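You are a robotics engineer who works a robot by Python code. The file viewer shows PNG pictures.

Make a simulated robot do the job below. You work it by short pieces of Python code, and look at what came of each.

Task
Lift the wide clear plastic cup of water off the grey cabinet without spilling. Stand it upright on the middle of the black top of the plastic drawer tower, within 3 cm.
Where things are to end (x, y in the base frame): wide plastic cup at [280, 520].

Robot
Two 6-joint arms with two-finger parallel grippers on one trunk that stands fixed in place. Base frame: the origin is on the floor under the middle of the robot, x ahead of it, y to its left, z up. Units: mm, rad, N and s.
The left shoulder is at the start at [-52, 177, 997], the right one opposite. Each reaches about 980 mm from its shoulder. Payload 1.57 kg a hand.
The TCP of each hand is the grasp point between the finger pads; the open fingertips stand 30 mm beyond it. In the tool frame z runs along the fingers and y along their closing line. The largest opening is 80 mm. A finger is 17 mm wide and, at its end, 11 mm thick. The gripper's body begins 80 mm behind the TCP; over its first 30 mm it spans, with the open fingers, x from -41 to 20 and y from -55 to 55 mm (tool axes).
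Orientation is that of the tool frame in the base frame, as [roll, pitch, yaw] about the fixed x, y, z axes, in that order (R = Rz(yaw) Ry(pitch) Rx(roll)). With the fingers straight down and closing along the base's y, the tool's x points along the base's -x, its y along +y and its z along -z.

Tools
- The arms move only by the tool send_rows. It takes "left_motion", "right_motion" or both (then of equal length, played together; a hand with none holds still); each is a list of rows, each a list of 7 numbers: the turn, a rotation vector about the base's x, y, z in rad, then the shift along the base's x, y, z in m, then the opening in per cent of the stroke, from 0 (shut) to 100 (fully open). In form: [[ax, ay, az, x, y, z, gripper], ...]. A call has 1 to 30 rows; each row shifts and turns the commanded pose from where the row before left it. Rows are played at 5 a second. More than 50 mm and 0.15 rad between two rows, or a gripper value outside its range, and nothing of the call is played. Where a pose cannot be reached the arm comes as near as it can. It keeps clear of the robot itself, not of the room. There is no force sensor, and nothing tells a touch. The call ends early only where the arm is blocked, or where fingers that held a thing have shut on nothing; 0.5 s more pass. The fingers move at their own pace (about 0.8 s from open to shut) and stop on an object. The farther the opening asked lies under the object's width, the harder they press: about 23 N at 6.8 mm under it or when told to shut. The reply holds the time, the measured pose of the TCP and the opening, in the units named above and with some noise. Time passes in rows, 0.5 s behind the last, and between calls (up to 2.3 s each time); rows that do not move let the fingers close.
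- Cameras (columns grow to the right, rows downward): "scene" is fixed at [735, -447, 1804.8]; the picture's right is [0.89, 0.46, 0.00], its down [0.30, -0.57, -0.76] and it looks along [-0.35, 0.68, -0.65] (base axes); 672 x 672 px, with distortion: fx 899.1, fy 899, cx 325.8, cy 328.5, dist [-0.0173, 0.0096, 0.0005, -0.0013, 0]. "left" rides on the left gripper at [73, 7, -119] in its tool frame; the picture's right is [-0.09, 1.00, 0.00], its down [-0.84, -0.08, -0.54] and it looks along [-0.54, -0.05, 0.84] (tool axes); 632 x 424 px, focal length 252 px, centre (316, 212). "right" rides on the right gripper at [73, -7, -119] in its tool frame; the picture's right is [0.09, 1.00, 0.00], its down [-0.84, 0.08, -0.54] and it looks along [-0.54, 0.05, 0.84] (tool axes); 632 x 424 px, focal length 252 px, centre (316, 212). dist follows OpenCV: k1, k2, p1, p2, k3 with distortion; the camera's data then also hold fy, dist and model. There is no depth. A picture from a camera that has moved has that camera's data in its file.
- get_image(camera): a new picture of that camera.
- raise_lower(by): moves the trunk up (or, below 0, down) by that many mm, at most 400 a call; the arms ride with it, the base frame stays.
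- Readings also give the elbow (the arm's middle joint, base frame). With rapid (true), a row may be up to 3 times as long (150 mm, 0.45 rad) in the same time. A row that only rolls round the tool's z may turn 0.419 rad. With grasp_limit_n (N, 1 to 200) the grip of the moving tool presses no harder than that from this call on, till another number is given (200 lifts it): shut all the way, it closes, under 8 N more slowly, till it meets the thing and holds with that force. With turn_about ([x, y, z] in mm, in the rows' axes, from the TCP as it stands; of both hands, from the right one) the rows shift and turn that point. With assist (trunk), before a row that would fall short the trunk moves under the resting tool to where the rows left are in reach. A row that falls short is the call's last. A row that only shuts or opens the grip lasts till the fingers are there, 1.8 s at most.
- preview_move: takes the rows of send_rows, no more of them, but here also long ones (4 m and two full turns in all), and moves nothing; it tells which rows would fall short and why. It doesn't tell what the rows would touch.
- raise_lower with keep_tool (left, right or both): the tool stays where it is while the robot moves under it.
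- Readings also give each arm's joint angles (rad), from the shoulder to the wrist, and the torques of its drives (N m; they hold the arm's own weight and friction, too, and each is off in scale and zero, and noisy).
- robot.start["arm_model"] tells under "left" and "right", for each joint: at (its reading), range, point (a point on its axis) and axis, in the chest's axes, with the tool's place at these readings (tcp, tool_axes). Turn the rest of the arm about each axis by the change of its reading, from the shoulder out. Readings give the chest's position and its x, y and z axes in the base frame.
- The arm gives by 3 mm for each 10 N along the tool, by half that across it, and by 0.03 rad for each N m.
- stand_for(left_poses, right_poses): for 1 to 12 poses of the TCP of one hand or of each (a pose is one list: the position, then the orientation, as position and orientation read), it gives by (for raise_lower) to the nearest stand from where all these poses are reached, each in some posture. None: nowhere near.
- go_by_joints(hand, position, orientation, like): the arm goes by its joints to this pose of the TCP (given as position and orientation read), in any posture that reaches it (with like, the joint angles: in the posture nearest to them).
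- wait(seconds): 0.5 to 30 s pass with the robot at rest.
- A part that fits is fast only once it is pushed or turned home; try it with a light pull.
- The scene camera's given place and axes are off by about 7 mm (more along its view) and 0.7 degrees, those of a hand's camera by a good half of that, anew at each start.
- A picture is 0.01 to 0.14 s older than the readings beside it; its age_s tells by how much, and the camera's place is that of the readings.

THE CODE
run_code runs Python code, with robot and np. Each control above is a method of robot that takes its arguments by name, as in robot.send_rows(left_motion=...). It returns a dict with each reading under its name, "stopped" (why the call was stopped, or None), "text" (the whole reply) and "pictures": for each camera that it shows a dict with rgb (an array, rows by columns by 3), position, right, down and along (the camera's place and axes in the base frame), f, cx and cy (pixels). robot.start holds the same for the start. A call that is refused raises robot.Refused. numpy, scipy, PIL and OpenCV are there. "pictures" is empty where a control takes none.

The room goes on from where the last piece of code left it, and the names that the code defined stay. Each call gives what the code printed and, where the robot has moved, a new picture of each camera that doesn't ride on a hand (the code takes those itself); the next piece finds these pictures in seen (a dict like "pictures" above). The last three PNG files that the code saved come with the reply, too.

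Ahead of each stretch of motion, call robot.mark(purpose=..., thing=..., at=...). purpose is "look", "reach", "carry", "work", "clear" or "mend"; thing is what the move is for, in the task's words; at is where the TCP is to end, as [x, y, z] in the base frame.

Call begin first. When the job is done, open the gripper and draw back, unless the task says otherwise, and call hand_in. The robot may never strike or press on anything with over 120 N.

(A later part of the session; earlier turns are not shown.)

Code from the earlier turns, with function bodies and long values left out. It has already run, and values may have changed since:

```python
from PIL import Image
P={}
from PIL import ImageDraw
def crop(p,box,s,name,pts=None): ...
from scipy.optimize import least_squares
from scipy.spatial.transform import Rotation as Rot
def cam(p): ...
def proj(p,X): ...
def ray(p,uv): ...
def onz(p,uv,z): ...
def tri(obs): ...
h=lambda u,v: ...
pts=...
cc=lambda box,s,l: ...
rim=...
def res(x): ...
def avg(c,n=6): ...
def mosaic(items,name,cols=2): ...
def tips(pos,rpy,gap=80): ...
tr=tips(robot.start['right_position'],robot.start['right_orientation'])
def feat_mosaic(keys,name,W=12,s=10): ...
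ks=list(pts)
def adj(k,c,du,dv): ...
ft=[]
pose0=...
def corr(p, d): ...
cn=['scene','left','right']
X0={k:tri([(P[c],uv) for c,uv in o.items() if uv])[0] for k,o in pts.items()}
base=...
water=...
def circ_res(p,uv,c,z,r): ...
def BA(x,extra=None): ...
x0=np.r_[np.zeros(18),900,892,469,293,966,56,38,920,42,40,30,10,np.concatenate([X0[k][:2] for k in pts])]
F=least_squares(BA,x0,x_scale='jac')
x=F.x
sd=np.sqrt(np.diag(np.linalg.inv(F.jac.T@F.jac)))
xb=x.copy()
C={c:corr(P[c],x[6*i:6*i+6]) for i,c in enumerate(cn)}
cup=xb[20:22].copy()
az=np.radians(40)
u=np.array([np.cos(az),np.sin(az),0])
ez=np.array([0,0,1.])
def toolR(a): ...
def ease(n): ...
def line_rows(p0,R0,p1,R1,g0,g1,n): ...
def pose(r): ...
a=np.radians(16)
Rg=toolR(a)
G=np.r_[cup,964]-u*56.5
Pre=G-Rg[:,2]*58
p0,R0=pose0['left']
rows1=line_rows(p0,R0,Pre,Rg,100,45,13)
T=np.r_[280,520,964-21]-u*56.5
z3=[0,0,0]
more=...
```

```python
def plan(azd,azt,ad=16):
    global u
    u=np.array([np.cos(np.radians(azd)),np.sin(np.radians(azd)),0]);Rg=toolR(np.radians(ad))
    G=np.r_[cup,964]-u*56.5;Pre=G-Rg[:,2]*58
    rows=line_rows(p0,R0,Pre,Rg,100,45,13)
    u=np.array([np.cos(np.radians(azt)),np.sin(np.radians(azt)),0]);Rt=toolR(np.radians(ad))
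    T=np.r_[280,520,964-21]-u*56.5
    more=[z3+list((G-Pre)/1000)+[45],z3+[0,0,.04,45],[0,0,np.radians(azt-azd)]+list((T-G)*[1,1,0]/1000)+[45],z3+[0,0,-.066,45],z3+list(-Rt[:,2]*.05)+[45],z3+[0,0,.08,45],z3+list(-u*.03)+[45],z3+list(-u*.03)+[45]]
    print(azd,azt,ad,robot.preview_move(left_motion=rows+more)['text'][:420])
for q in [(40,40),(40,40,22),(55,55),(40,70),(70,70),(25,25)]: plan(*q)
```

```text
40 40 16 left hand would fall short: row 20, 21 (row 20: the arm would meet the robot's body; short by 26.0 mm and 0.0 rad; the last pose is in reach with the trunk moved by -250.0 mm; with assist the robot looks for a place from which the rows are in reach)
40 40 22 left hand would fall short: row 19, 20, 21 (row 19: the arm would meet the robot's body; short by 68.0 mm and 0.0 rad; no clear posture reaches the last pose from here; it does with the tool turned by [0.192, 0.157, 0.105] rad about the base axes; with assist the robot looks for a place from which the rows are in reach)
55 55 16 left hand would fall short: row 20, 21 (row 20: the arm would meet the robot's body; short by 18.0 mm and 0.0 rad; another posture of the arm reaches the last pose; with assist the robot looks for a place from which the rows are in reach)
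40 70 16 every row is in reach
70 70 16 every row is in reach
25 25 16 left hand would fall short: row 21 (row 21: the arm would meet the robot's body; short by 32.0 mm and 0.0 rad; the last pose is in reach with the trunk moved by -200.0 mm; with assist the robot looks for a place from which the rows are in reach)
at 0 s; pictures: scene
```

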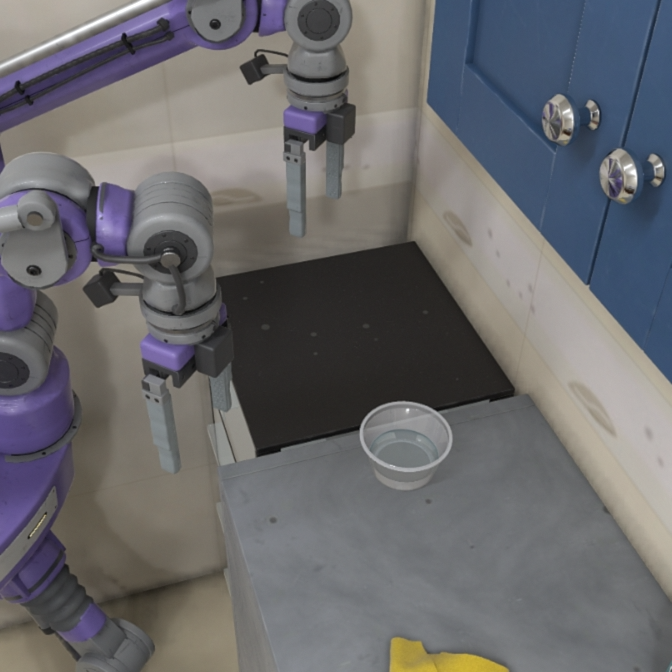

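```python
az=np.radians(40);u=np.array([np.cos(az),np.sin(az),0])
robot.mark(purpose="reach",thing="wide clear plastic cup of water",at=[float(v) for v in G.round()])
r=robot.send_rows(left_motion=rows1);print(r['text'])
r1=r
P1={c:avg(c,4) for c in cn}
for c in ['left','right']:
    im=Image.fromarray(P1[c]['rgb']); im.resize((im.width*2,im.height*2),Image.LANCZOS).save(c+'1.png')
```

```text
clock: 3.1
left_position: [422.5, 247.2, 1020.9]
left_orientation: [2.86, -0.003, 2.268]
left_finger_gap: 36.2
left_joint angles: [0.079, -0.059, 0.0, 1.73, -0.166, 1.21, -0.909]
left_joint torques: [0.24, -11.47, -0.36, -9.53, -0.18, -0.13, 0.04]
left_elbow: [-26.0, 175.2, 1338.4]
right_position: [348.4, 45.9, 1165.7]
right_orientation: [-3.141, -0.001, 3.141]
right_finger_gap: 80.0
right_joint angles: [-0.578, 0.017, 0.0, 1.262, -0.075, 1.456, 0.581]
right_joint torques: [-0.75, -9.04, -0.84, -14.4, 0.0, -0.1, 0.05]
right_elbow: [-0.2, -175.1, 1335.4]
left joints allow a turn about the tool's z of: [2.094, -3.84]
trunk travel left (down, up): [-279.0, 49.0]
chest position: [-82.4, 1.2, 1002.1]
chest axes: [[0.9904, 0.0, -0.138], [0.0, 1.0, 0.0], [0.138, 0.0, 0.9904]]
at 3 s; pictures: scene, left1.png, right1.png
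```

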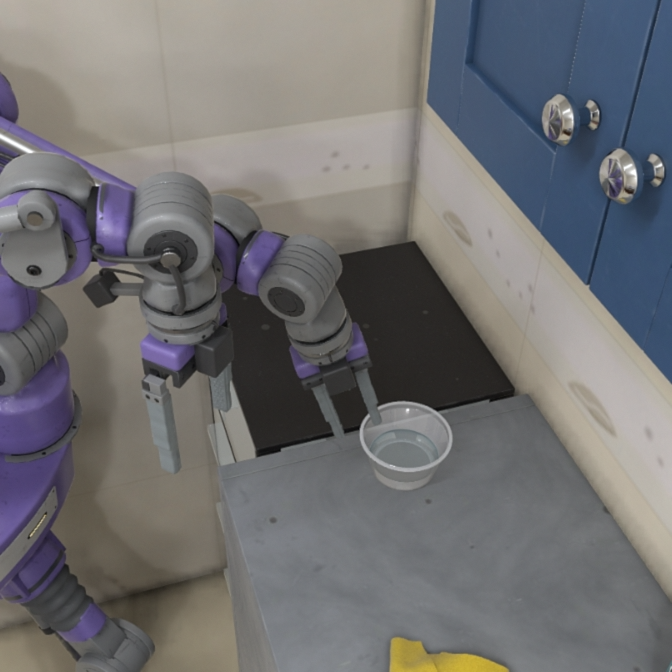

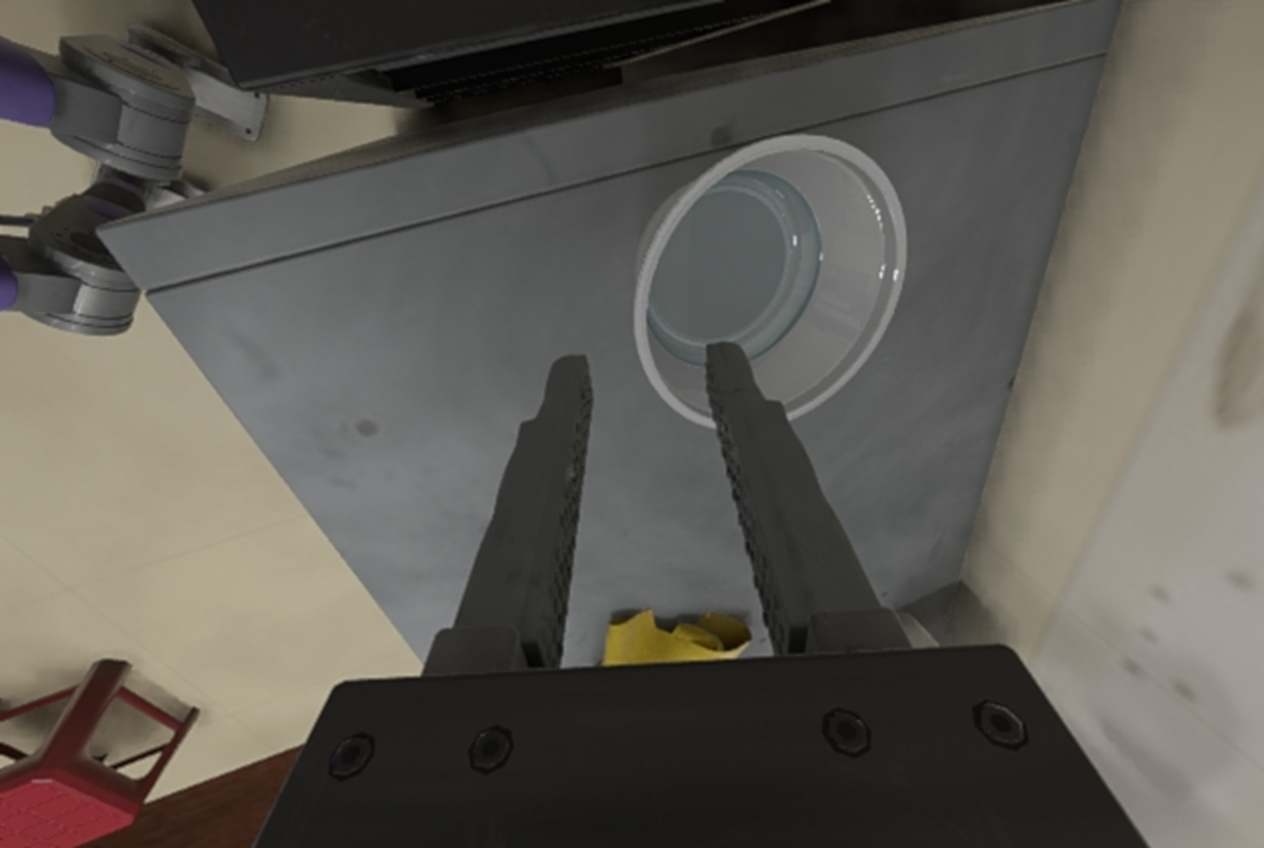

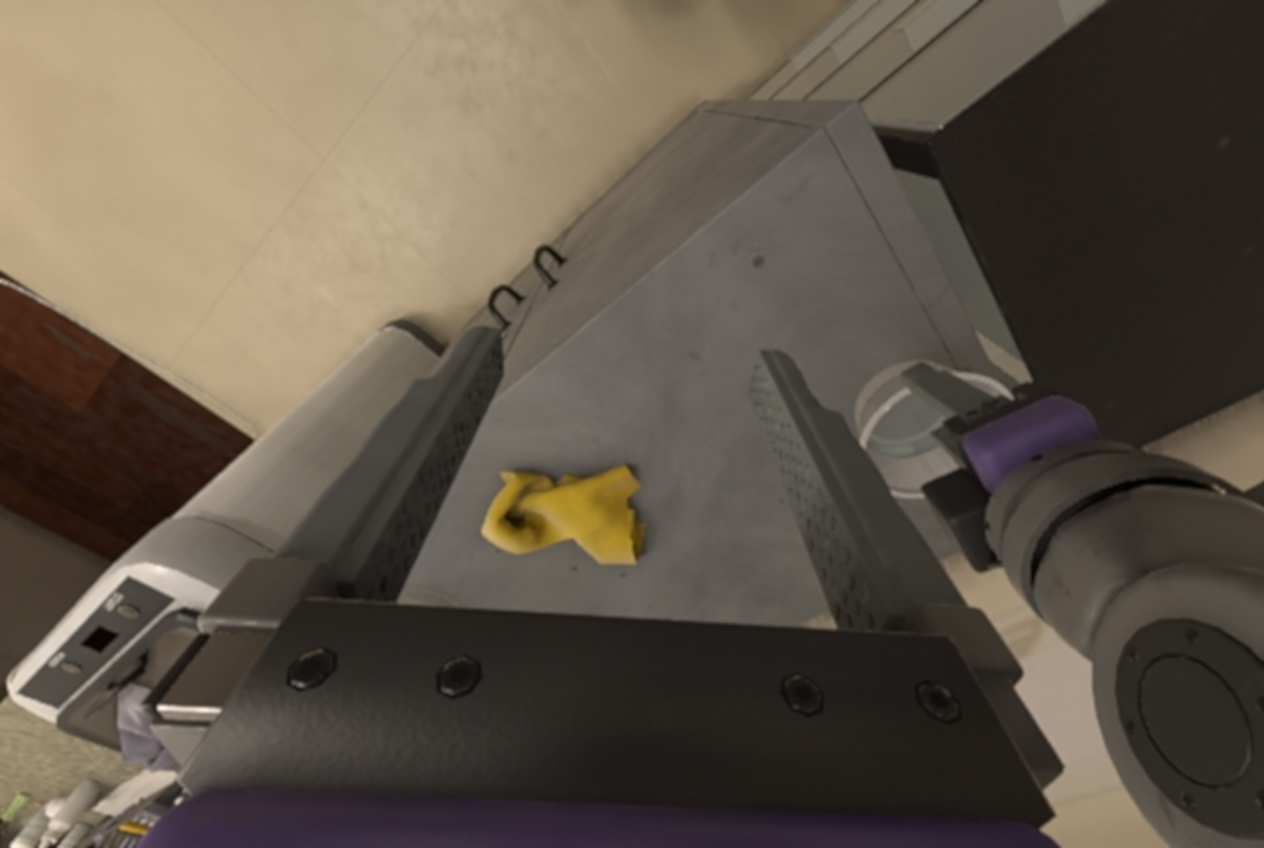

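```python
def circ(c,z,r,n=48):
    t=np.linspace(0,2*np.pi,n,endpoint=False);return np.c_[c[0]+r*np.cos(t),c[1]+r*np.sin(t),np.full(n,z)]
L1=corr(P1['left'],xb[6:12])
M=np.r_[circ(cup,xb[22],xb[23]),circ(cup,xb[18],xb[24]),circ(cup,xb[25],xb[26])]
crop(L1,(300,55,470,225),7,'a.png',proj(L1,M))
print(proj(L1,[[369.552,142.653,899.9],[263.76,183.4,899.9],[282,248,879.2]])*2+1)
print(onz(L1,[h(722,135)],900),onz(C['left'],[h(629,346)],900))
```

```text
[[365.543 428.228]
 [ 92.543 228.797]
 [232.829  85.973]]
[[444.179 339.687 900.   ]] [[443.496 339.11  900.   ]]
at 3 s; pictures: a.png
```

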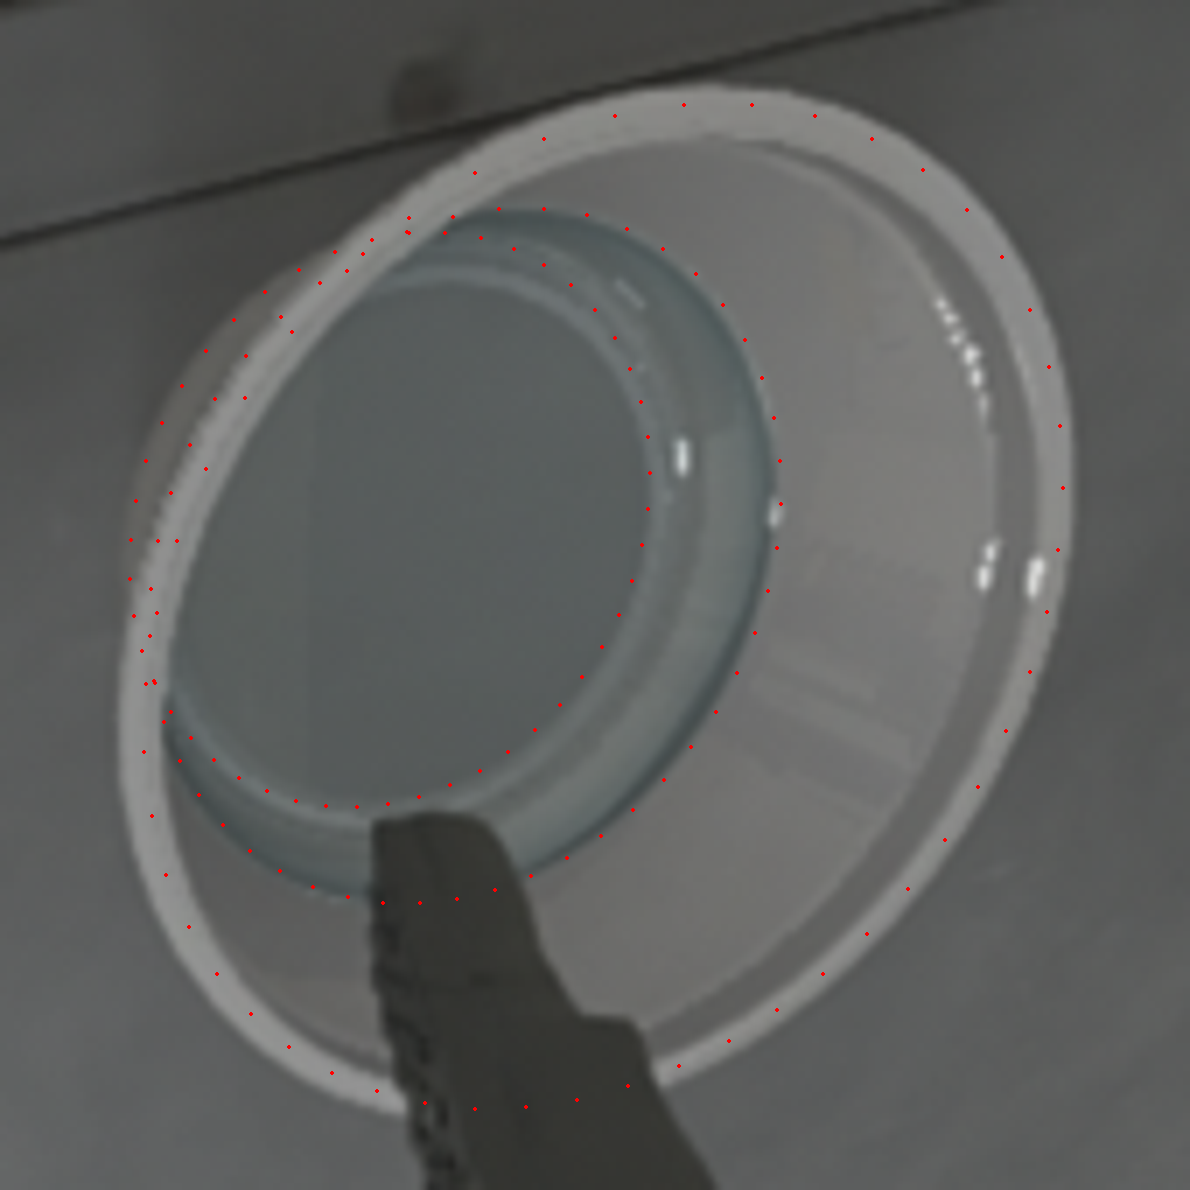

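```python
outer=cc((300,55),7,[(118,720),(140,880),(210,1010),(320,1090),(700,1075),(850,975),(980,815),(1060,610),(1073,440),(1030,255),(900,122),(720,82),(560,113),(400,205),(260,345),(160,510)])
inner=cc((300,55),7,[(163,720),(185,880),(260,1000),(350,1055),(700,1040),(850,935),(960,790),(1025,620),(1038,460),(990,290),(880,175),(720,135),(560,160),(400,260),(270,410),(190,570)])
step=cc((300,55),7,[(640,1025),(780,930),(900,780),(975,620),(997,470),(965,320),(880,205),(780,152)])
stepS=cc((345,385),9,[(205,365),(290,265),(400,215),(500,203),(650,220),(780,280)])
stepR=cc((415,165),10,[(330,790),(470,790),(620,745),(780,630),(865,500),(875,390)])
for nm,q in [('outer',outer),('inner',inner)]:
    print(nm,np.linalg.norm(onz(L1,q,xb[22])[:,:2]-cup,axis=1).round(1))
f=least_squares(lambda x:np.r_[circ_res(L1,step,cup,*x),circ_res(C['scene'],stepS,cup,*x),circ_res(C['right'],stepR,cup,*x)],[955,52]);print(f.x,f.fun.round(1))
```

```text
outer [59.  59.1 59.3 58.8 59.1 59.4 58.9 57.9 57.6 58.5 58.4 57.9 57.8 57.6
 57.9 58.9]
inner [54.1 54.4 54.2 53.1 53.6 54.1 53.7 53.2 53.1 53.4 53.7 53.5 53.9 53.5
 53.3 53.8]
[954.337  53.306] [ 0.2  0.9  1.6  0.7 -0.  -0.2 -0.2  0.3  0.9 -0.5 -1.  -0.8 -0.7 -0.2
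 -0.9 -0.5 -0.4 -0.3 -0.5 -0.3]
at 3 s; pictures: none, as the robot has not moved
```

```python
a=np.radians(17.5);Rg=toolR(a)
G=np.r_[cup,961.6]-u*56.3
p,R=pose(r1)
rows2=line_rows(p,R,G,Rg,45,45,6)
robot.mark(purpose="reach",thing="wide clear plastic cup of water",at=[float(v) for v in G.round()])
r2=robot.send_rows(left_motion=rows2);print(G,r2['left_position'],r2['left_orientation'],r2['left_finger_gap'],r2['stopped'],r2['left_joint torques'])
P2={c:avg(c,3) for c in cn}
L2=corr(P2['left'],xb[6:12])
crop(L2,(240,60,520,300),4,'a.png',proj(L2,M))
crop(P2['scene'],(310,360,470,510),6,'b.png')
```

```text
[433.531 258.35  961.6  ] [431.7, 258.2, 960.8] [2.835, 0.002, 2.268] 36.2 None [0.42, -11.89, -0.36, -8.71, -0.17, -0.17, 0.0]
at 5 s; pictures: scene, a.png, b.png
```

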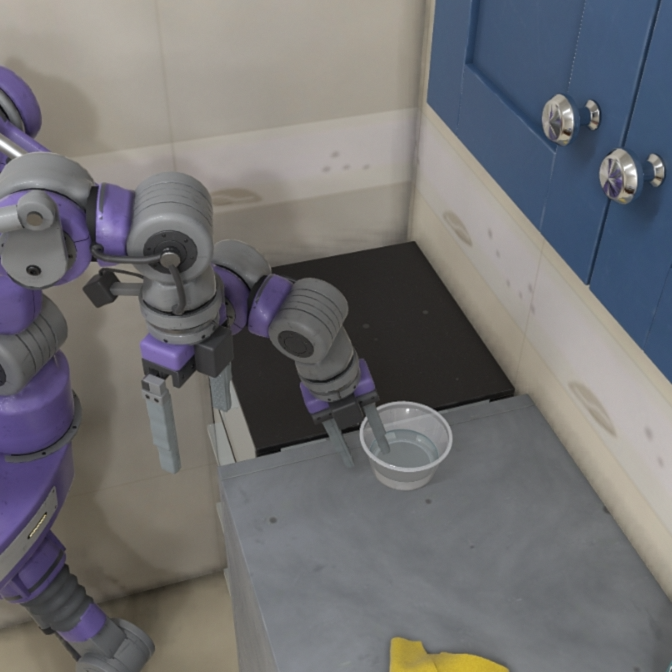

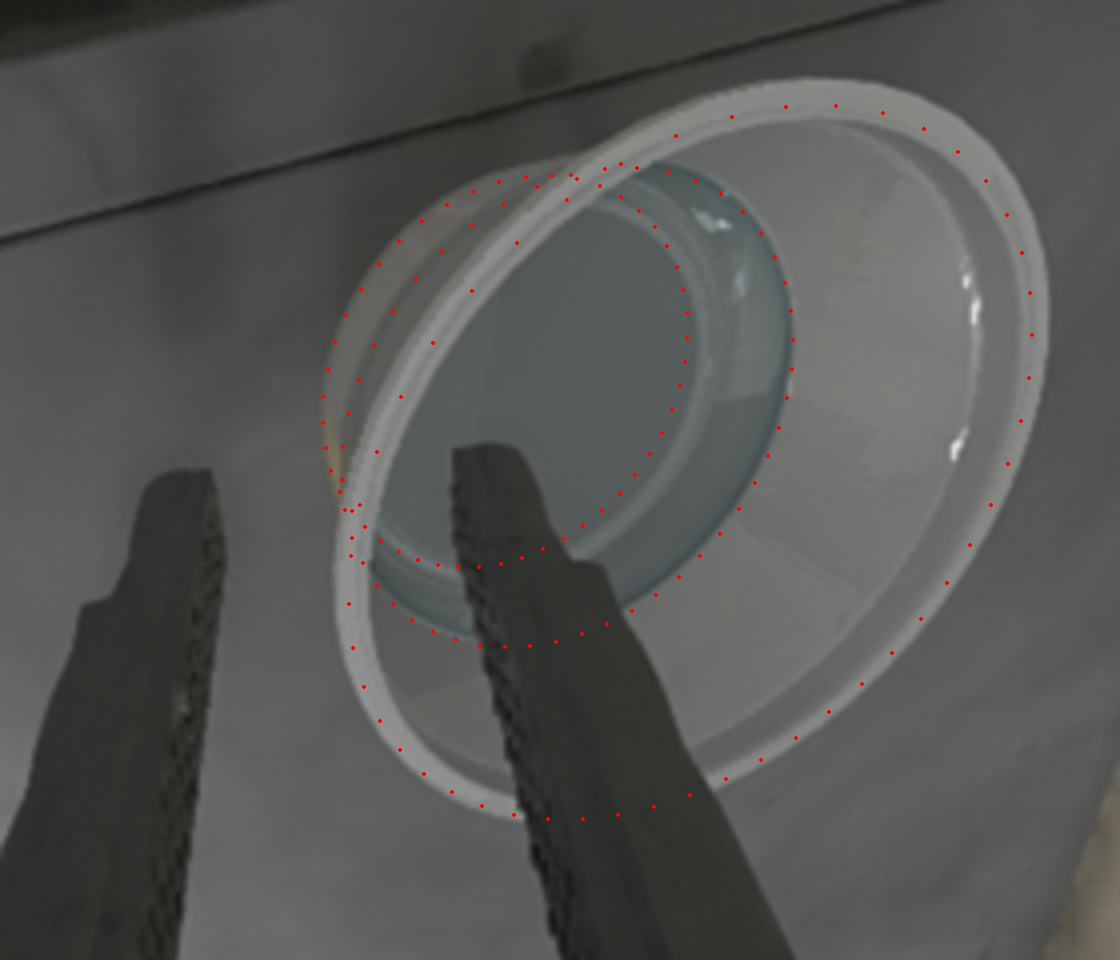

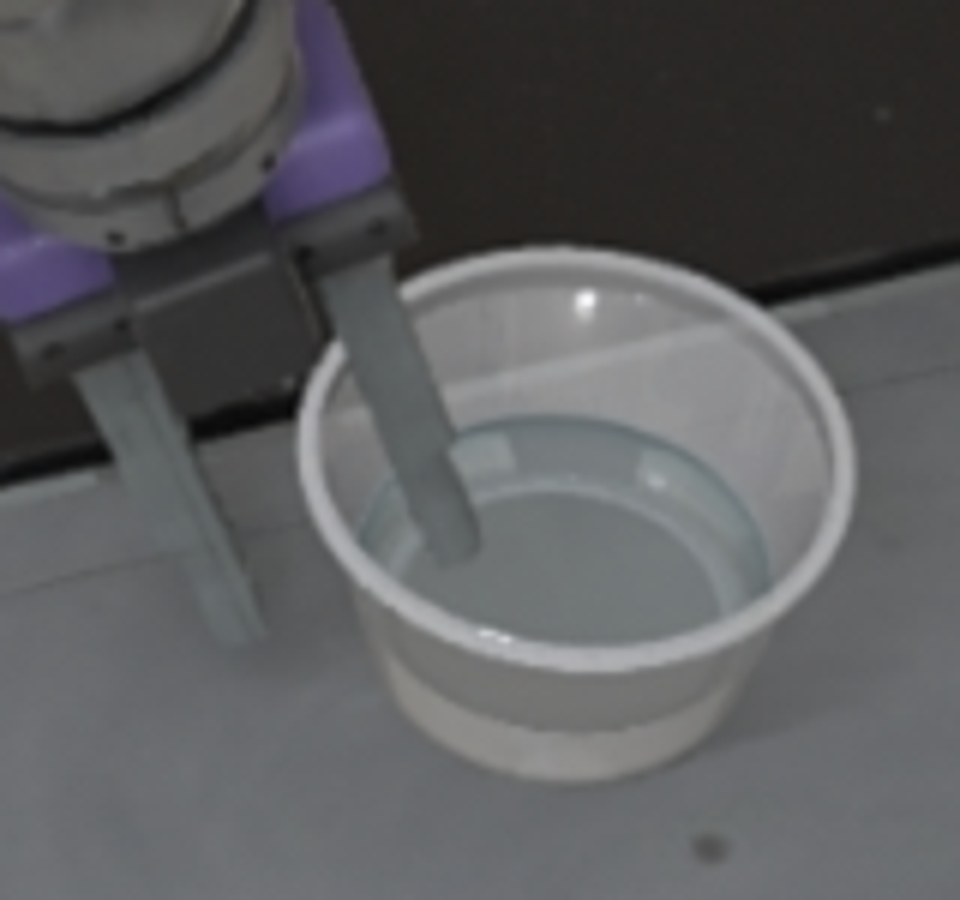

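```python
r3=robot.send_rows(left_motion=[[0,0,0,.0015,.0003,0,28],[0,0,0,0,0,0,14],[0,0,0,0,0,0,0]])
print(r3['left_position'],r3['left_orientation'],r3['left_finger_gap'],r3['stopped'],r3['left_joint torques'])
P3={c:avg(c,3) for c in cn}
L3=corr(P3['left'],xb[6:12])
crop(L3,(240,60,520,300),4,'a.png',proj(L3,M))
crop(P3['scene'],(310,360,470,510),6,'b.png',proj(C['scene'],M))
```

```text
[432.6, 258.8, 959.6] [2.84, 0.002, 2.271] 2.4 None [0.85, -11.82, -0.34, -8.86, -0.15, -0.17, -0.05]
at 6 s; pictures: scene, a.png, b.png
```

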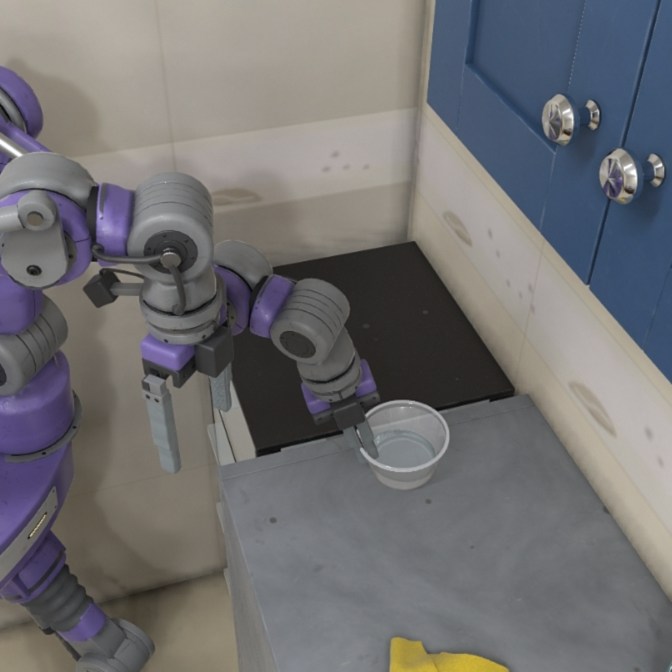

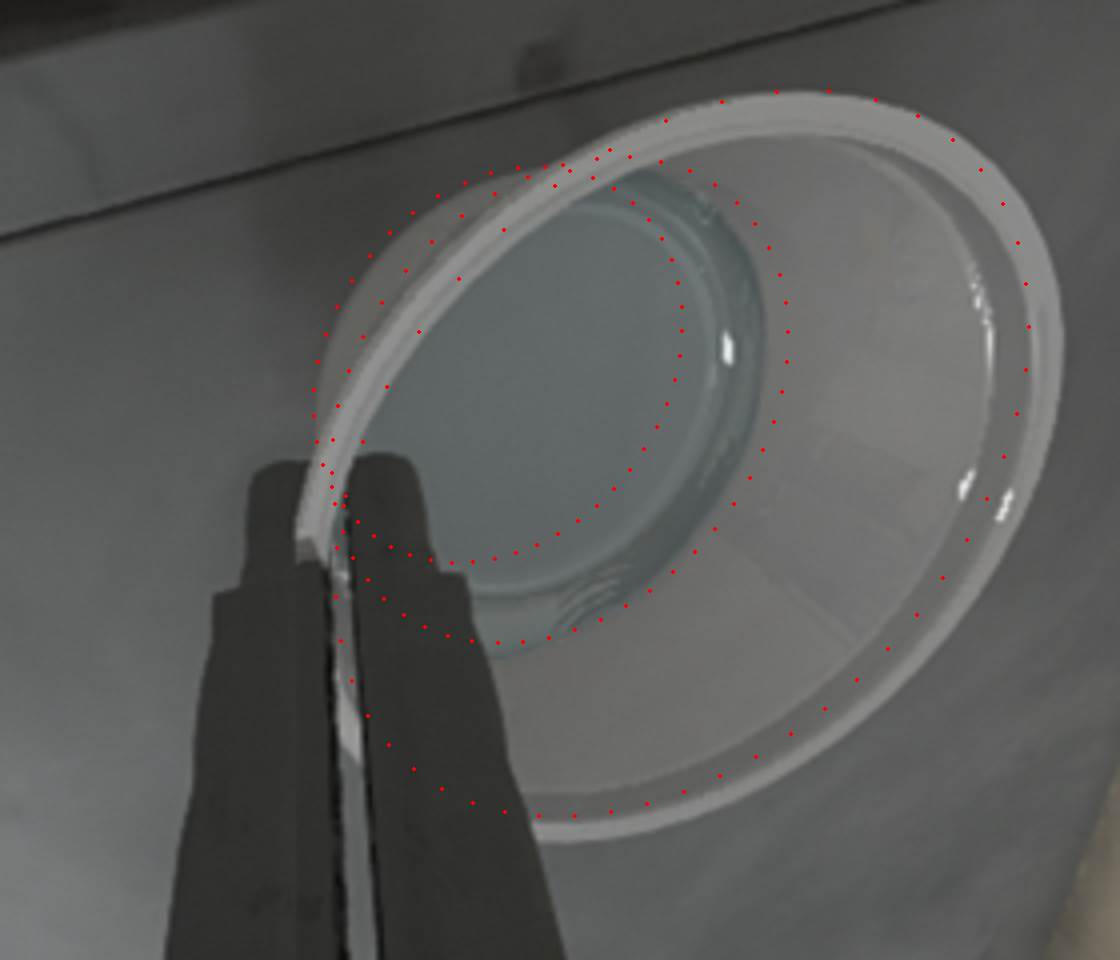

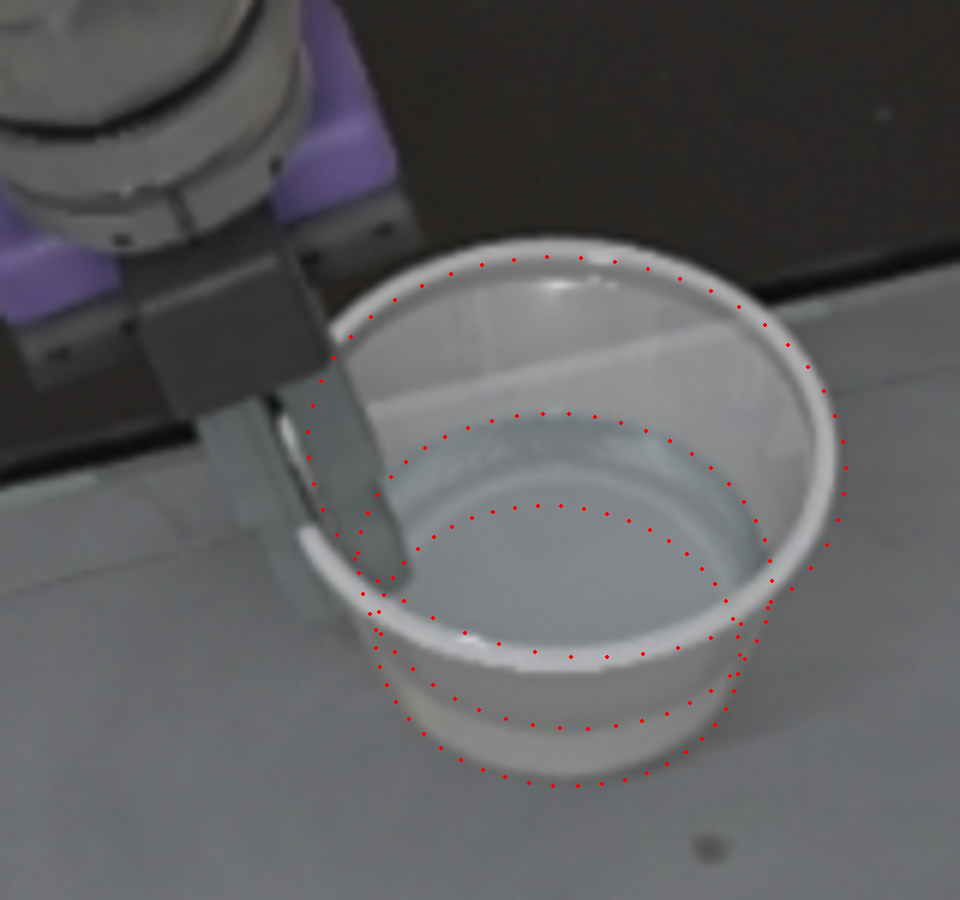

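```python
H=xb[22]-xb[18];RR=xb[23];RB=xb[24]
def cupcirc(q,hh,r,n=360):
    # q: base centre xyz, tilt rx, ry
    Rm=Rot.from_rotvec([q[3],q[4],0]).as_matrix()
    return circ((0,0),hh,r,n)@Rm.T+q[:3]
def sd2(p,uv,X):
    c=proj(p,X).astype(np.float64);out=[]
    ctr=c.mean(0)
    for w in uv:
        i=np.argmin(((c-w)**2).sum(1));t=c[(i+1)%len(c)]-c[i-1];t/=np.linalg.norm(t);n=np.array([t[1],-t[0]])
        if n@(c[i]-ctr)<0:n=-n
        out.append((w-c[i])@n)
    return np.array(out)
def fitcup(obs,q0):
    f=least_squares(lambda q:np.concatenate([sd2(p,uv,cupcirc(q,hh,r,720))*w for p,uv,hh,r,w in obs]),q0,x_scale=[1,1,1,.01,.01],diff_step=None)
    return f.x,np.sqrt(np.mean(f.fun**2))
def model(q,n=40): return np.r_[cupcirc(q,H,RR,n),cupcirc(q,0,RB,n)]
rl2=cc((240,60),4,[(352,580),(365,690),(420,775),(500,810),(730,780),(850,695),(960,570),(1020,440),(1040,310),(1010,190),(930,120),(820,98),(700,118),(580,172),(470,280),(390,410)])
bl2=cc((240,60),4,[(325,440),(325,360),(365,270),(430,205),(510,168)])
q0=np.r_[cup,900,0,0]
q2,e=fitcup([(L2,rl2,H,RR,1),(L2,bl2,0,RB,1),(C['scene'],rim['scene'],H,RR,1),(C['scene'],base['scene'],0,RB,1)],q0);print('before',q2,e)
rl3=cc((240,60),4,[(312,530),(345,420),(420,315),(530,205),(660,137),(790,112),(900,135),(990,200),(1045,320),(1030,460),(970,590),(870,710),(750,790),(640,826),(550,832)])
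bl3=cc((240,60),4,[(317,410),(335,325),(385,245),(450,195),(510,172)])
rs3=cc((310,360),6,[(340,333),(410,280),(490,252),(570,246),(660,263),(750,310),(810,385),(827,455),(800,545),(730,610),(640,650),(550,661),(460,647),(380,610),(315,548)])
bs3=cc((310,360),6,[(410,715),(470,755),(560,775),(640,762),(700,725)])
q3,e=fitcup([(L3,rl3,H,RR,1),(L3,bl3,0,RB,1),(C['scene'],rs3,H,RR,1),(C['scene'],bs3,0,RB,1)],q0);print('held',q3,e,np.degrees(q3[3:]))
tang=np.cross(u,ez);print('tilt about tangent (far side up +), about u',np.degrees(q3[3:]@tang[:2]),np.degrees(q3[3:]@u[:2]),'lowest',cupcirc(q3,0,RB)[:,2].min())
crop(L3,(240,60,520,300),4,'a.png',proj(L3,model(q3)))
crop(P3['scene'],(310,360,470,510),6,'b.png',proj(C['scene'],model(q3)))
```

```text
before [476.149 295.738 900.088   0.008  -0.005] 0.8184151496221239
held [476.613 294.171 904.018   0.063  -0.048] 0.6715083473619029 [ 3.621 -2.74 ]
tilt about tangent (far side up +), about u 4.426345131363481 1.0125155195139115 lowest 900.9023080894488
at 6 s; pictures: a.png, b.png
```

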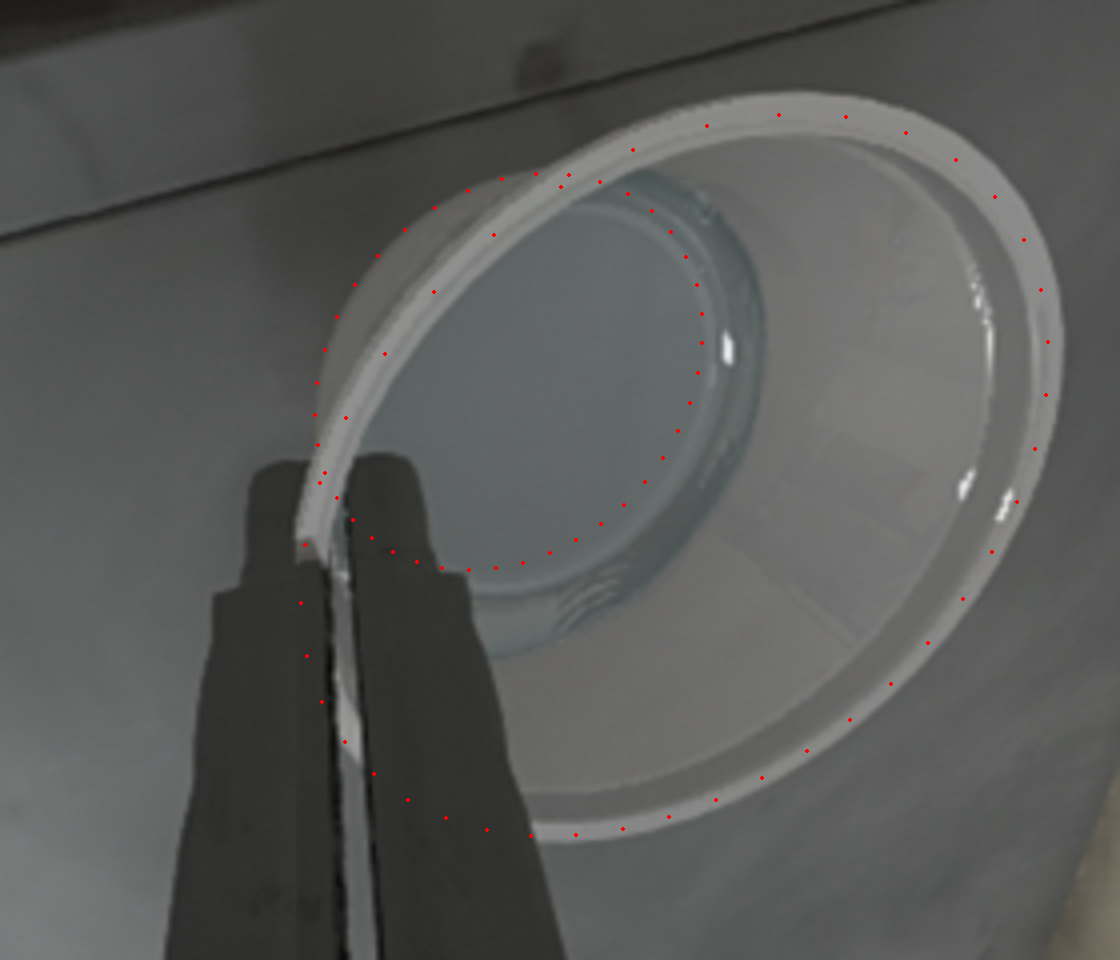

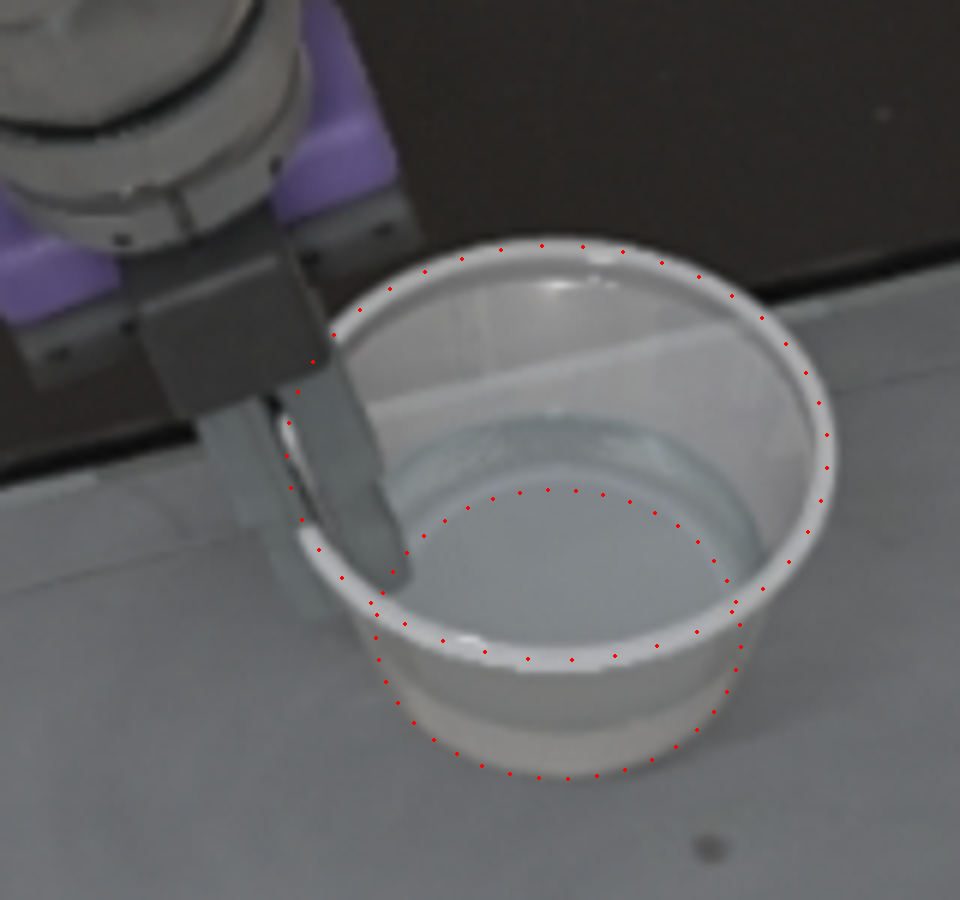

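```python
p,R=pose(r3)
w=-np.r_[q3[3:]-q2[3:],0]
R4=Rot.from_rotvec(w).as_matrix()@R
ut=np.array([np.cos(np.radians(72)),np.sin(np.radians(72)),0])
T=np.r_[280,520,938]-ut*54
robot.mark(purpose="carry",thing="wide clear plastic cup of water",at=[float(v) for v in T.round()])
r4=robot.send_rows(left_motion=line_rows(p,R,p+[0,0,40],R4,0,0,7))
print(r4['left_position'],r4['left_orientation'],r4['left_finger_gap'],r4['stopped'],r4['left_joint torques'])
P4={c:avg(c,3) for c in cn}
L4=corr(P4['left'],xb[6:12])
def moved(q,ra,rb):
    pa,Ra=pose(ra);pb,Rb=pose(rb);D=Rb@Ra.T
    c=pb+D@(q[:3]-pa);ax=D@Rot.from_rotvec([q[3],q[4],0]).apply(ez)
    v=np.cross(ez,ax);return np.r_[c,v[:2]]
q4=moved(q3,r3,r4);print(q4)
crop(L4,(240,60,520,300),4,'a.png',proj(L4,model(q4)))
crop(P4['scene'],(310,340,470,490),6,'b.png',proj(C['scene'],model(q4)))
```

```text
[434.0, 258.9, 1002.0] [2.905, 0.016, 2.269] 2.4 None [0.61, -11.94, -0.35, -9.32, -0.2, -0.25, -0.02]
[475.764 291.146 942.893   0.011  -0.007]
at 7 s; pictures: scene, a.png, b.png
```

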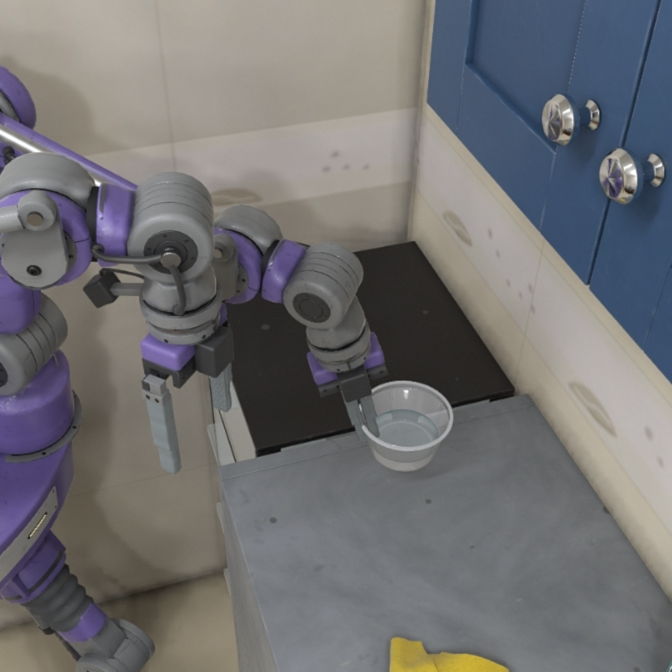

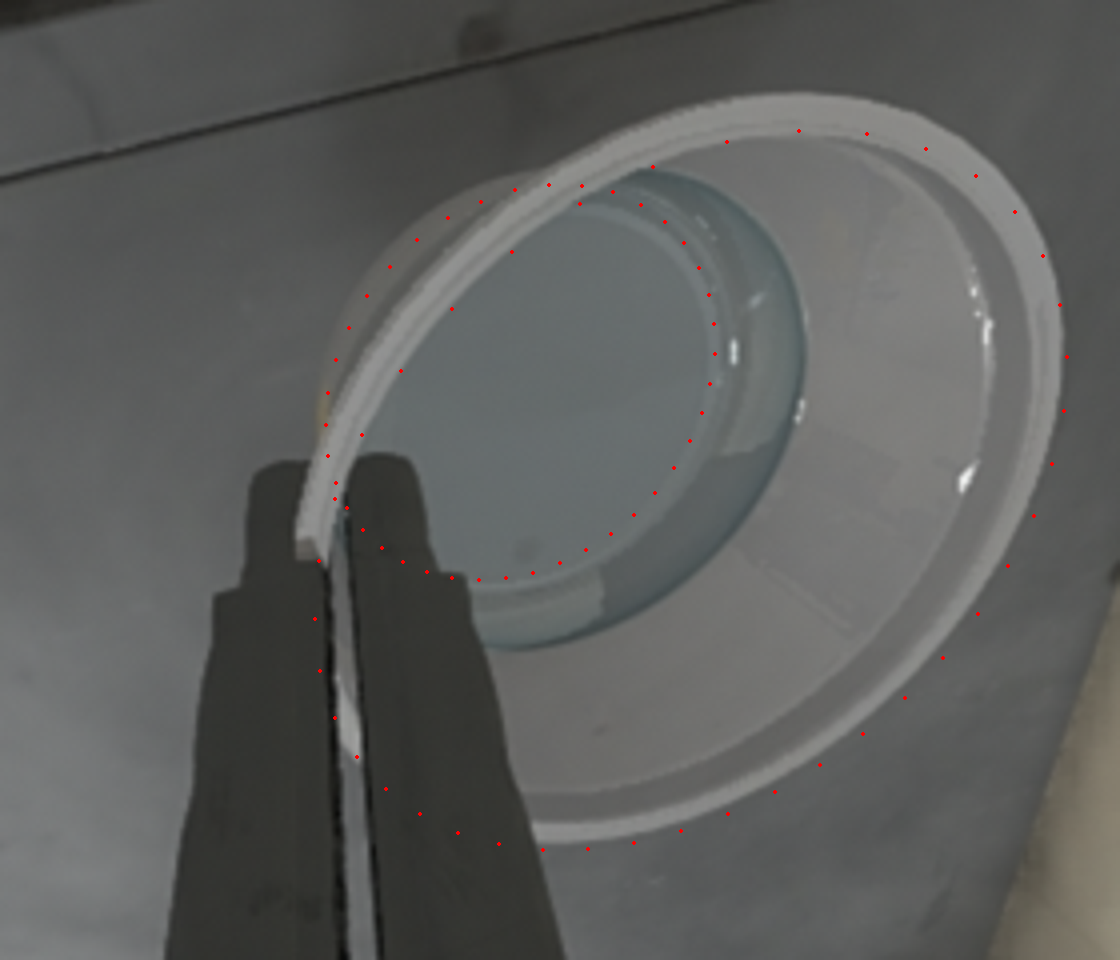

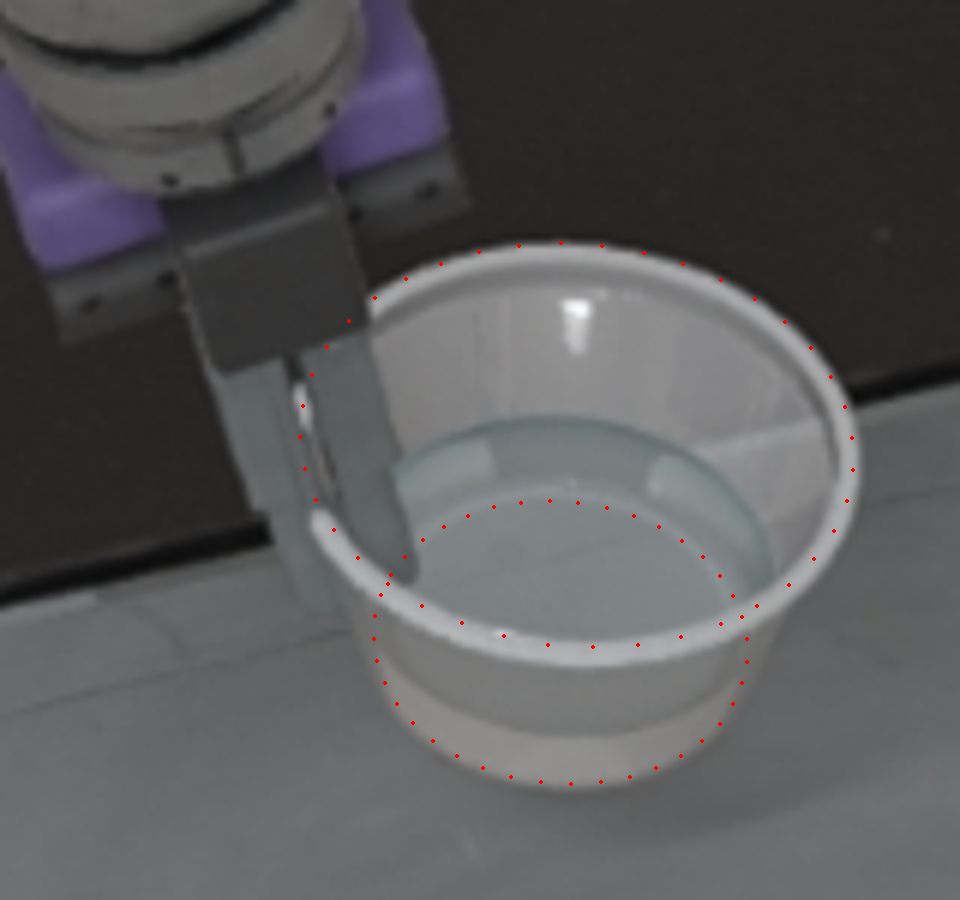

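```python
p,R=pose(r4)
off=q4[:3]-p;print(off)
n=19;t=np.arange(n+1)/n
s=t**3*(10-15*t+6*t*t)*0.5+ease(n)*0.5
tz=np.clip((t-0.45)/0.55,0,1);sz=(1-np.cos(np.pi*tz))/2
yaw=np.radians(32)
c0=q4[:3];c1=np.array([280.3,521,879+14])
path=np.array([np.r_[c0[:2]+(c1-c0)[:2]*si,c0[2]+(c1-c0)[2]*zi]-Rot.from_rotvec([0,0,yaw*si]).apply(off) for si,zi in zip(s,sz)])
rows5=[[0,0,float(yaw*ds),*map(float,d/1000),0] for ds,d in zip(np.diff(s),np.diff(path,axis=0))]
pv=robot.preview_move(left_motion=rows5+[z3+[0,0,-.018,0]])['text'];print(pv,path[-1])
if 'every row' in pv:
    r5=robot.send_rows(left_motion=rows5)
    print(r5['left_position'],r5['left_orientation'],r5['left_finger_gap'],r5['stopped'],r5['left_joint torques'])
    P5={c:avg(c,3) for c in cn}
    L5=corr(P5['left'],xb[6:12]);q5=moved(q3,r3,r5);print(q5)
    crop(L5,(0,0,632,424),2,'a.png',proj(L5,np.r_[model(q5),[[*xb[30+2*i:32+2*i],xb[19]] for i in range(1,9)]]))
    crop(P5['scene'],(260,220,420,370),6,'b.png',proj(C['scene'],model(q5)))
```

```text
[ 41.764  32.246 -59.107]
every row is in reach [261.97  471.522 952.107]
[260.6, 470.9, 952.3] [2.906, 0.021, 2.829] 2.4 None [1.52, -9.68, -0.39, -8.62, -0.09, -0.31, -0.05]
[279.12  520.258 893.152   0.01   -0.005]
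at 12 s; pictures: scene, a.png, b.png
```

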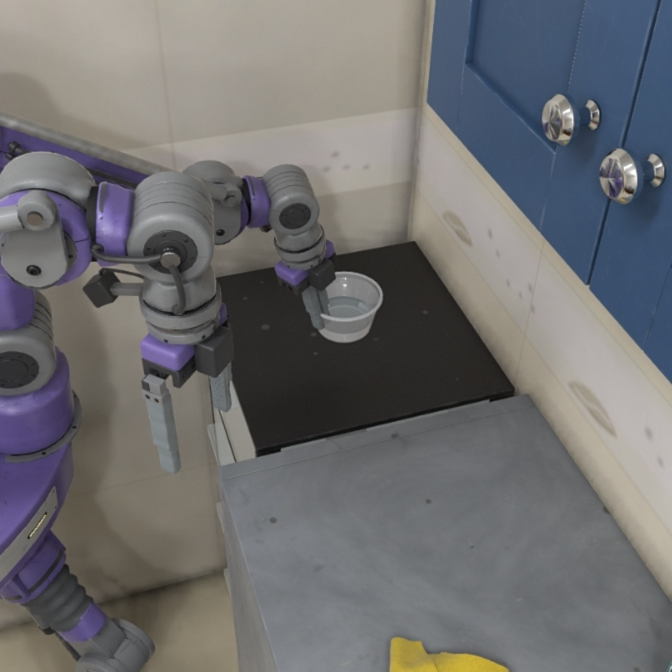

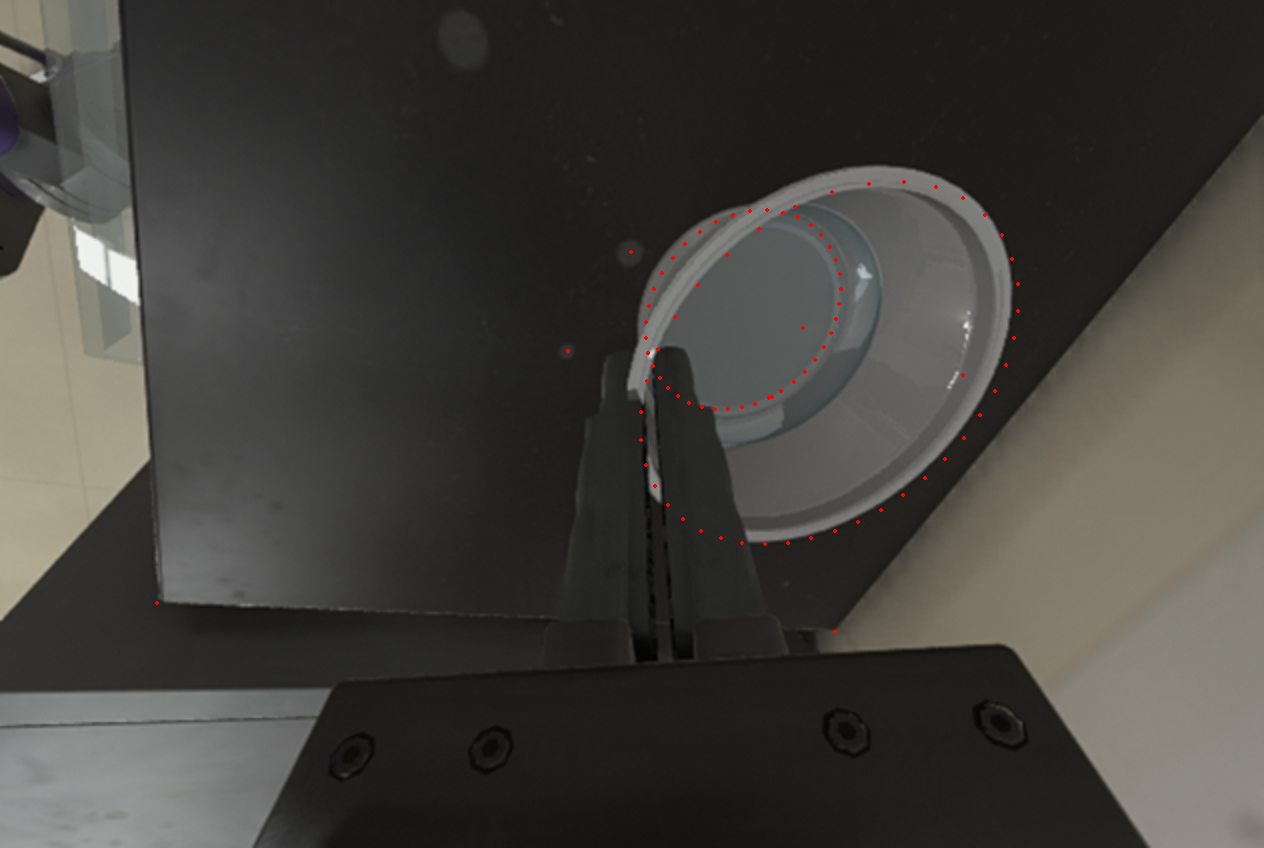

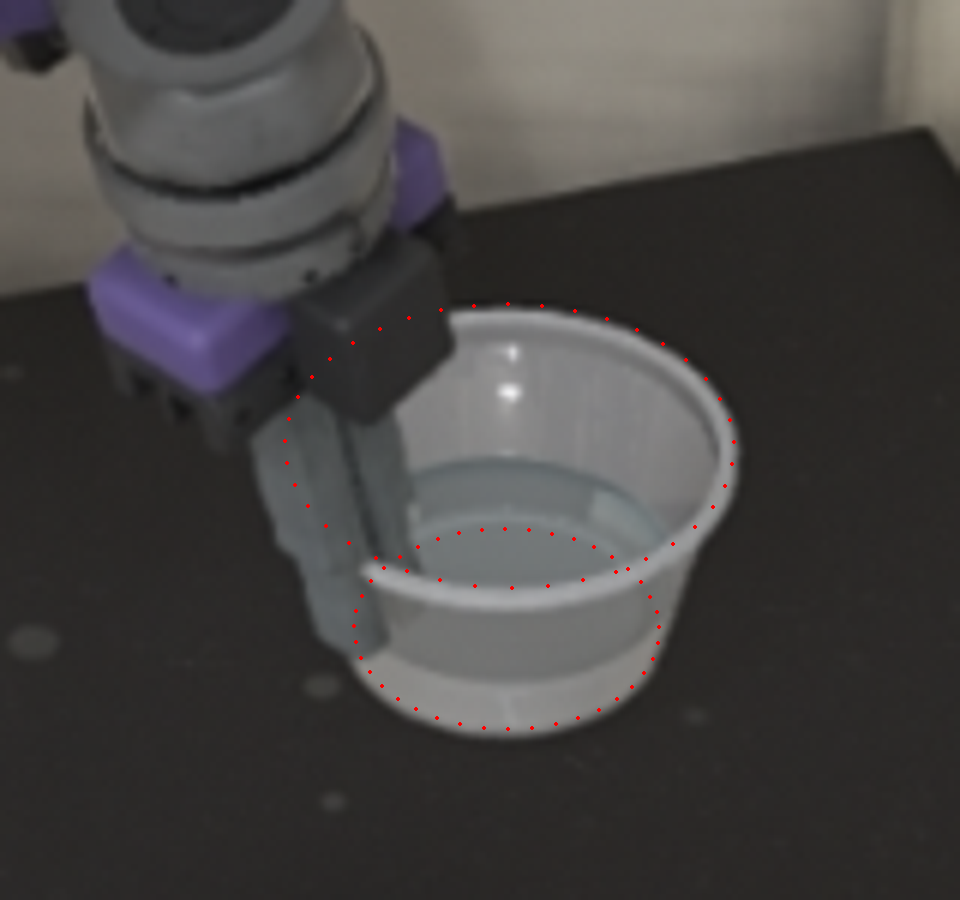

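```python
rs5=cc((260,220),6,[(460,318),(520,315),(600,329),(680,372),(722,425),(728,470),(700,525),(630,577),(520,600),(440,594),(375,570)])
bs5=cc((260,220),6,[(375,688),(440,727),(510,738),(590,724),(645,682)])
q5f,e=fitcup([(L5,rl3,H,RR,1),(L5,bl3,0,RB,1),(C['scene'],rs5,H,RR,1),(C['scene'],bs5,0,RB,1)],q5);print(q5f,e)
zs=[tri([(L5,uv),(C['scene'],pts[k]['scene']),(C['left'],pts[k]['left'])])[0][2] for k,uv in [('blk2',h(629.5,253.5)),('blk3',h(566.5,351.5))]];print(zs)
gap=q5f[2]-np.mean(zs);print('gap',gap)
if 9<gap<16:
    p,R=pose(r5)
    r6=robot.send_rows(left_motion=line_rows(p,R,p+[0,0,-(gap+1.0)],R,0,0,5))
    print(r6['left_position'],r6['left_orientation'],r6['left_finger_gap'],r6['stopped'],r6['left_joint torques'])
    P6={c:avg(c,3) for c in cn}
    L6=corr(P6['left'],xb[6:12]);q6=np.r_[q5f[:2],np.mean(zs),0,0]
    print(P6['left']['position']-P5['left']['position'])
    crop(L6,(240,60,520,300),4,'a.png',proj(L6,model(q6)))
    crop(P6['scene'],(260,220,420,370),6,'b.png',proj(C['scene'],model(q6)))
```

```text
[277.854 518.629 890.031   0.008  -0.005] 0.7324538997619585
[np.float64(879.7940511100371), np.float64(879.6297527109361)]
gap 10.318774599371409
[261.0, 470.5, 940.7] [2.901, 0.018, 2.828] 2.4 None [0.76, -9.26, -0.37, -6.48, -0.07, 0.08, 0.06]
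[  1.    0.2 -10.4]
at 13 s; pictures: scene, a.png, b.png
```

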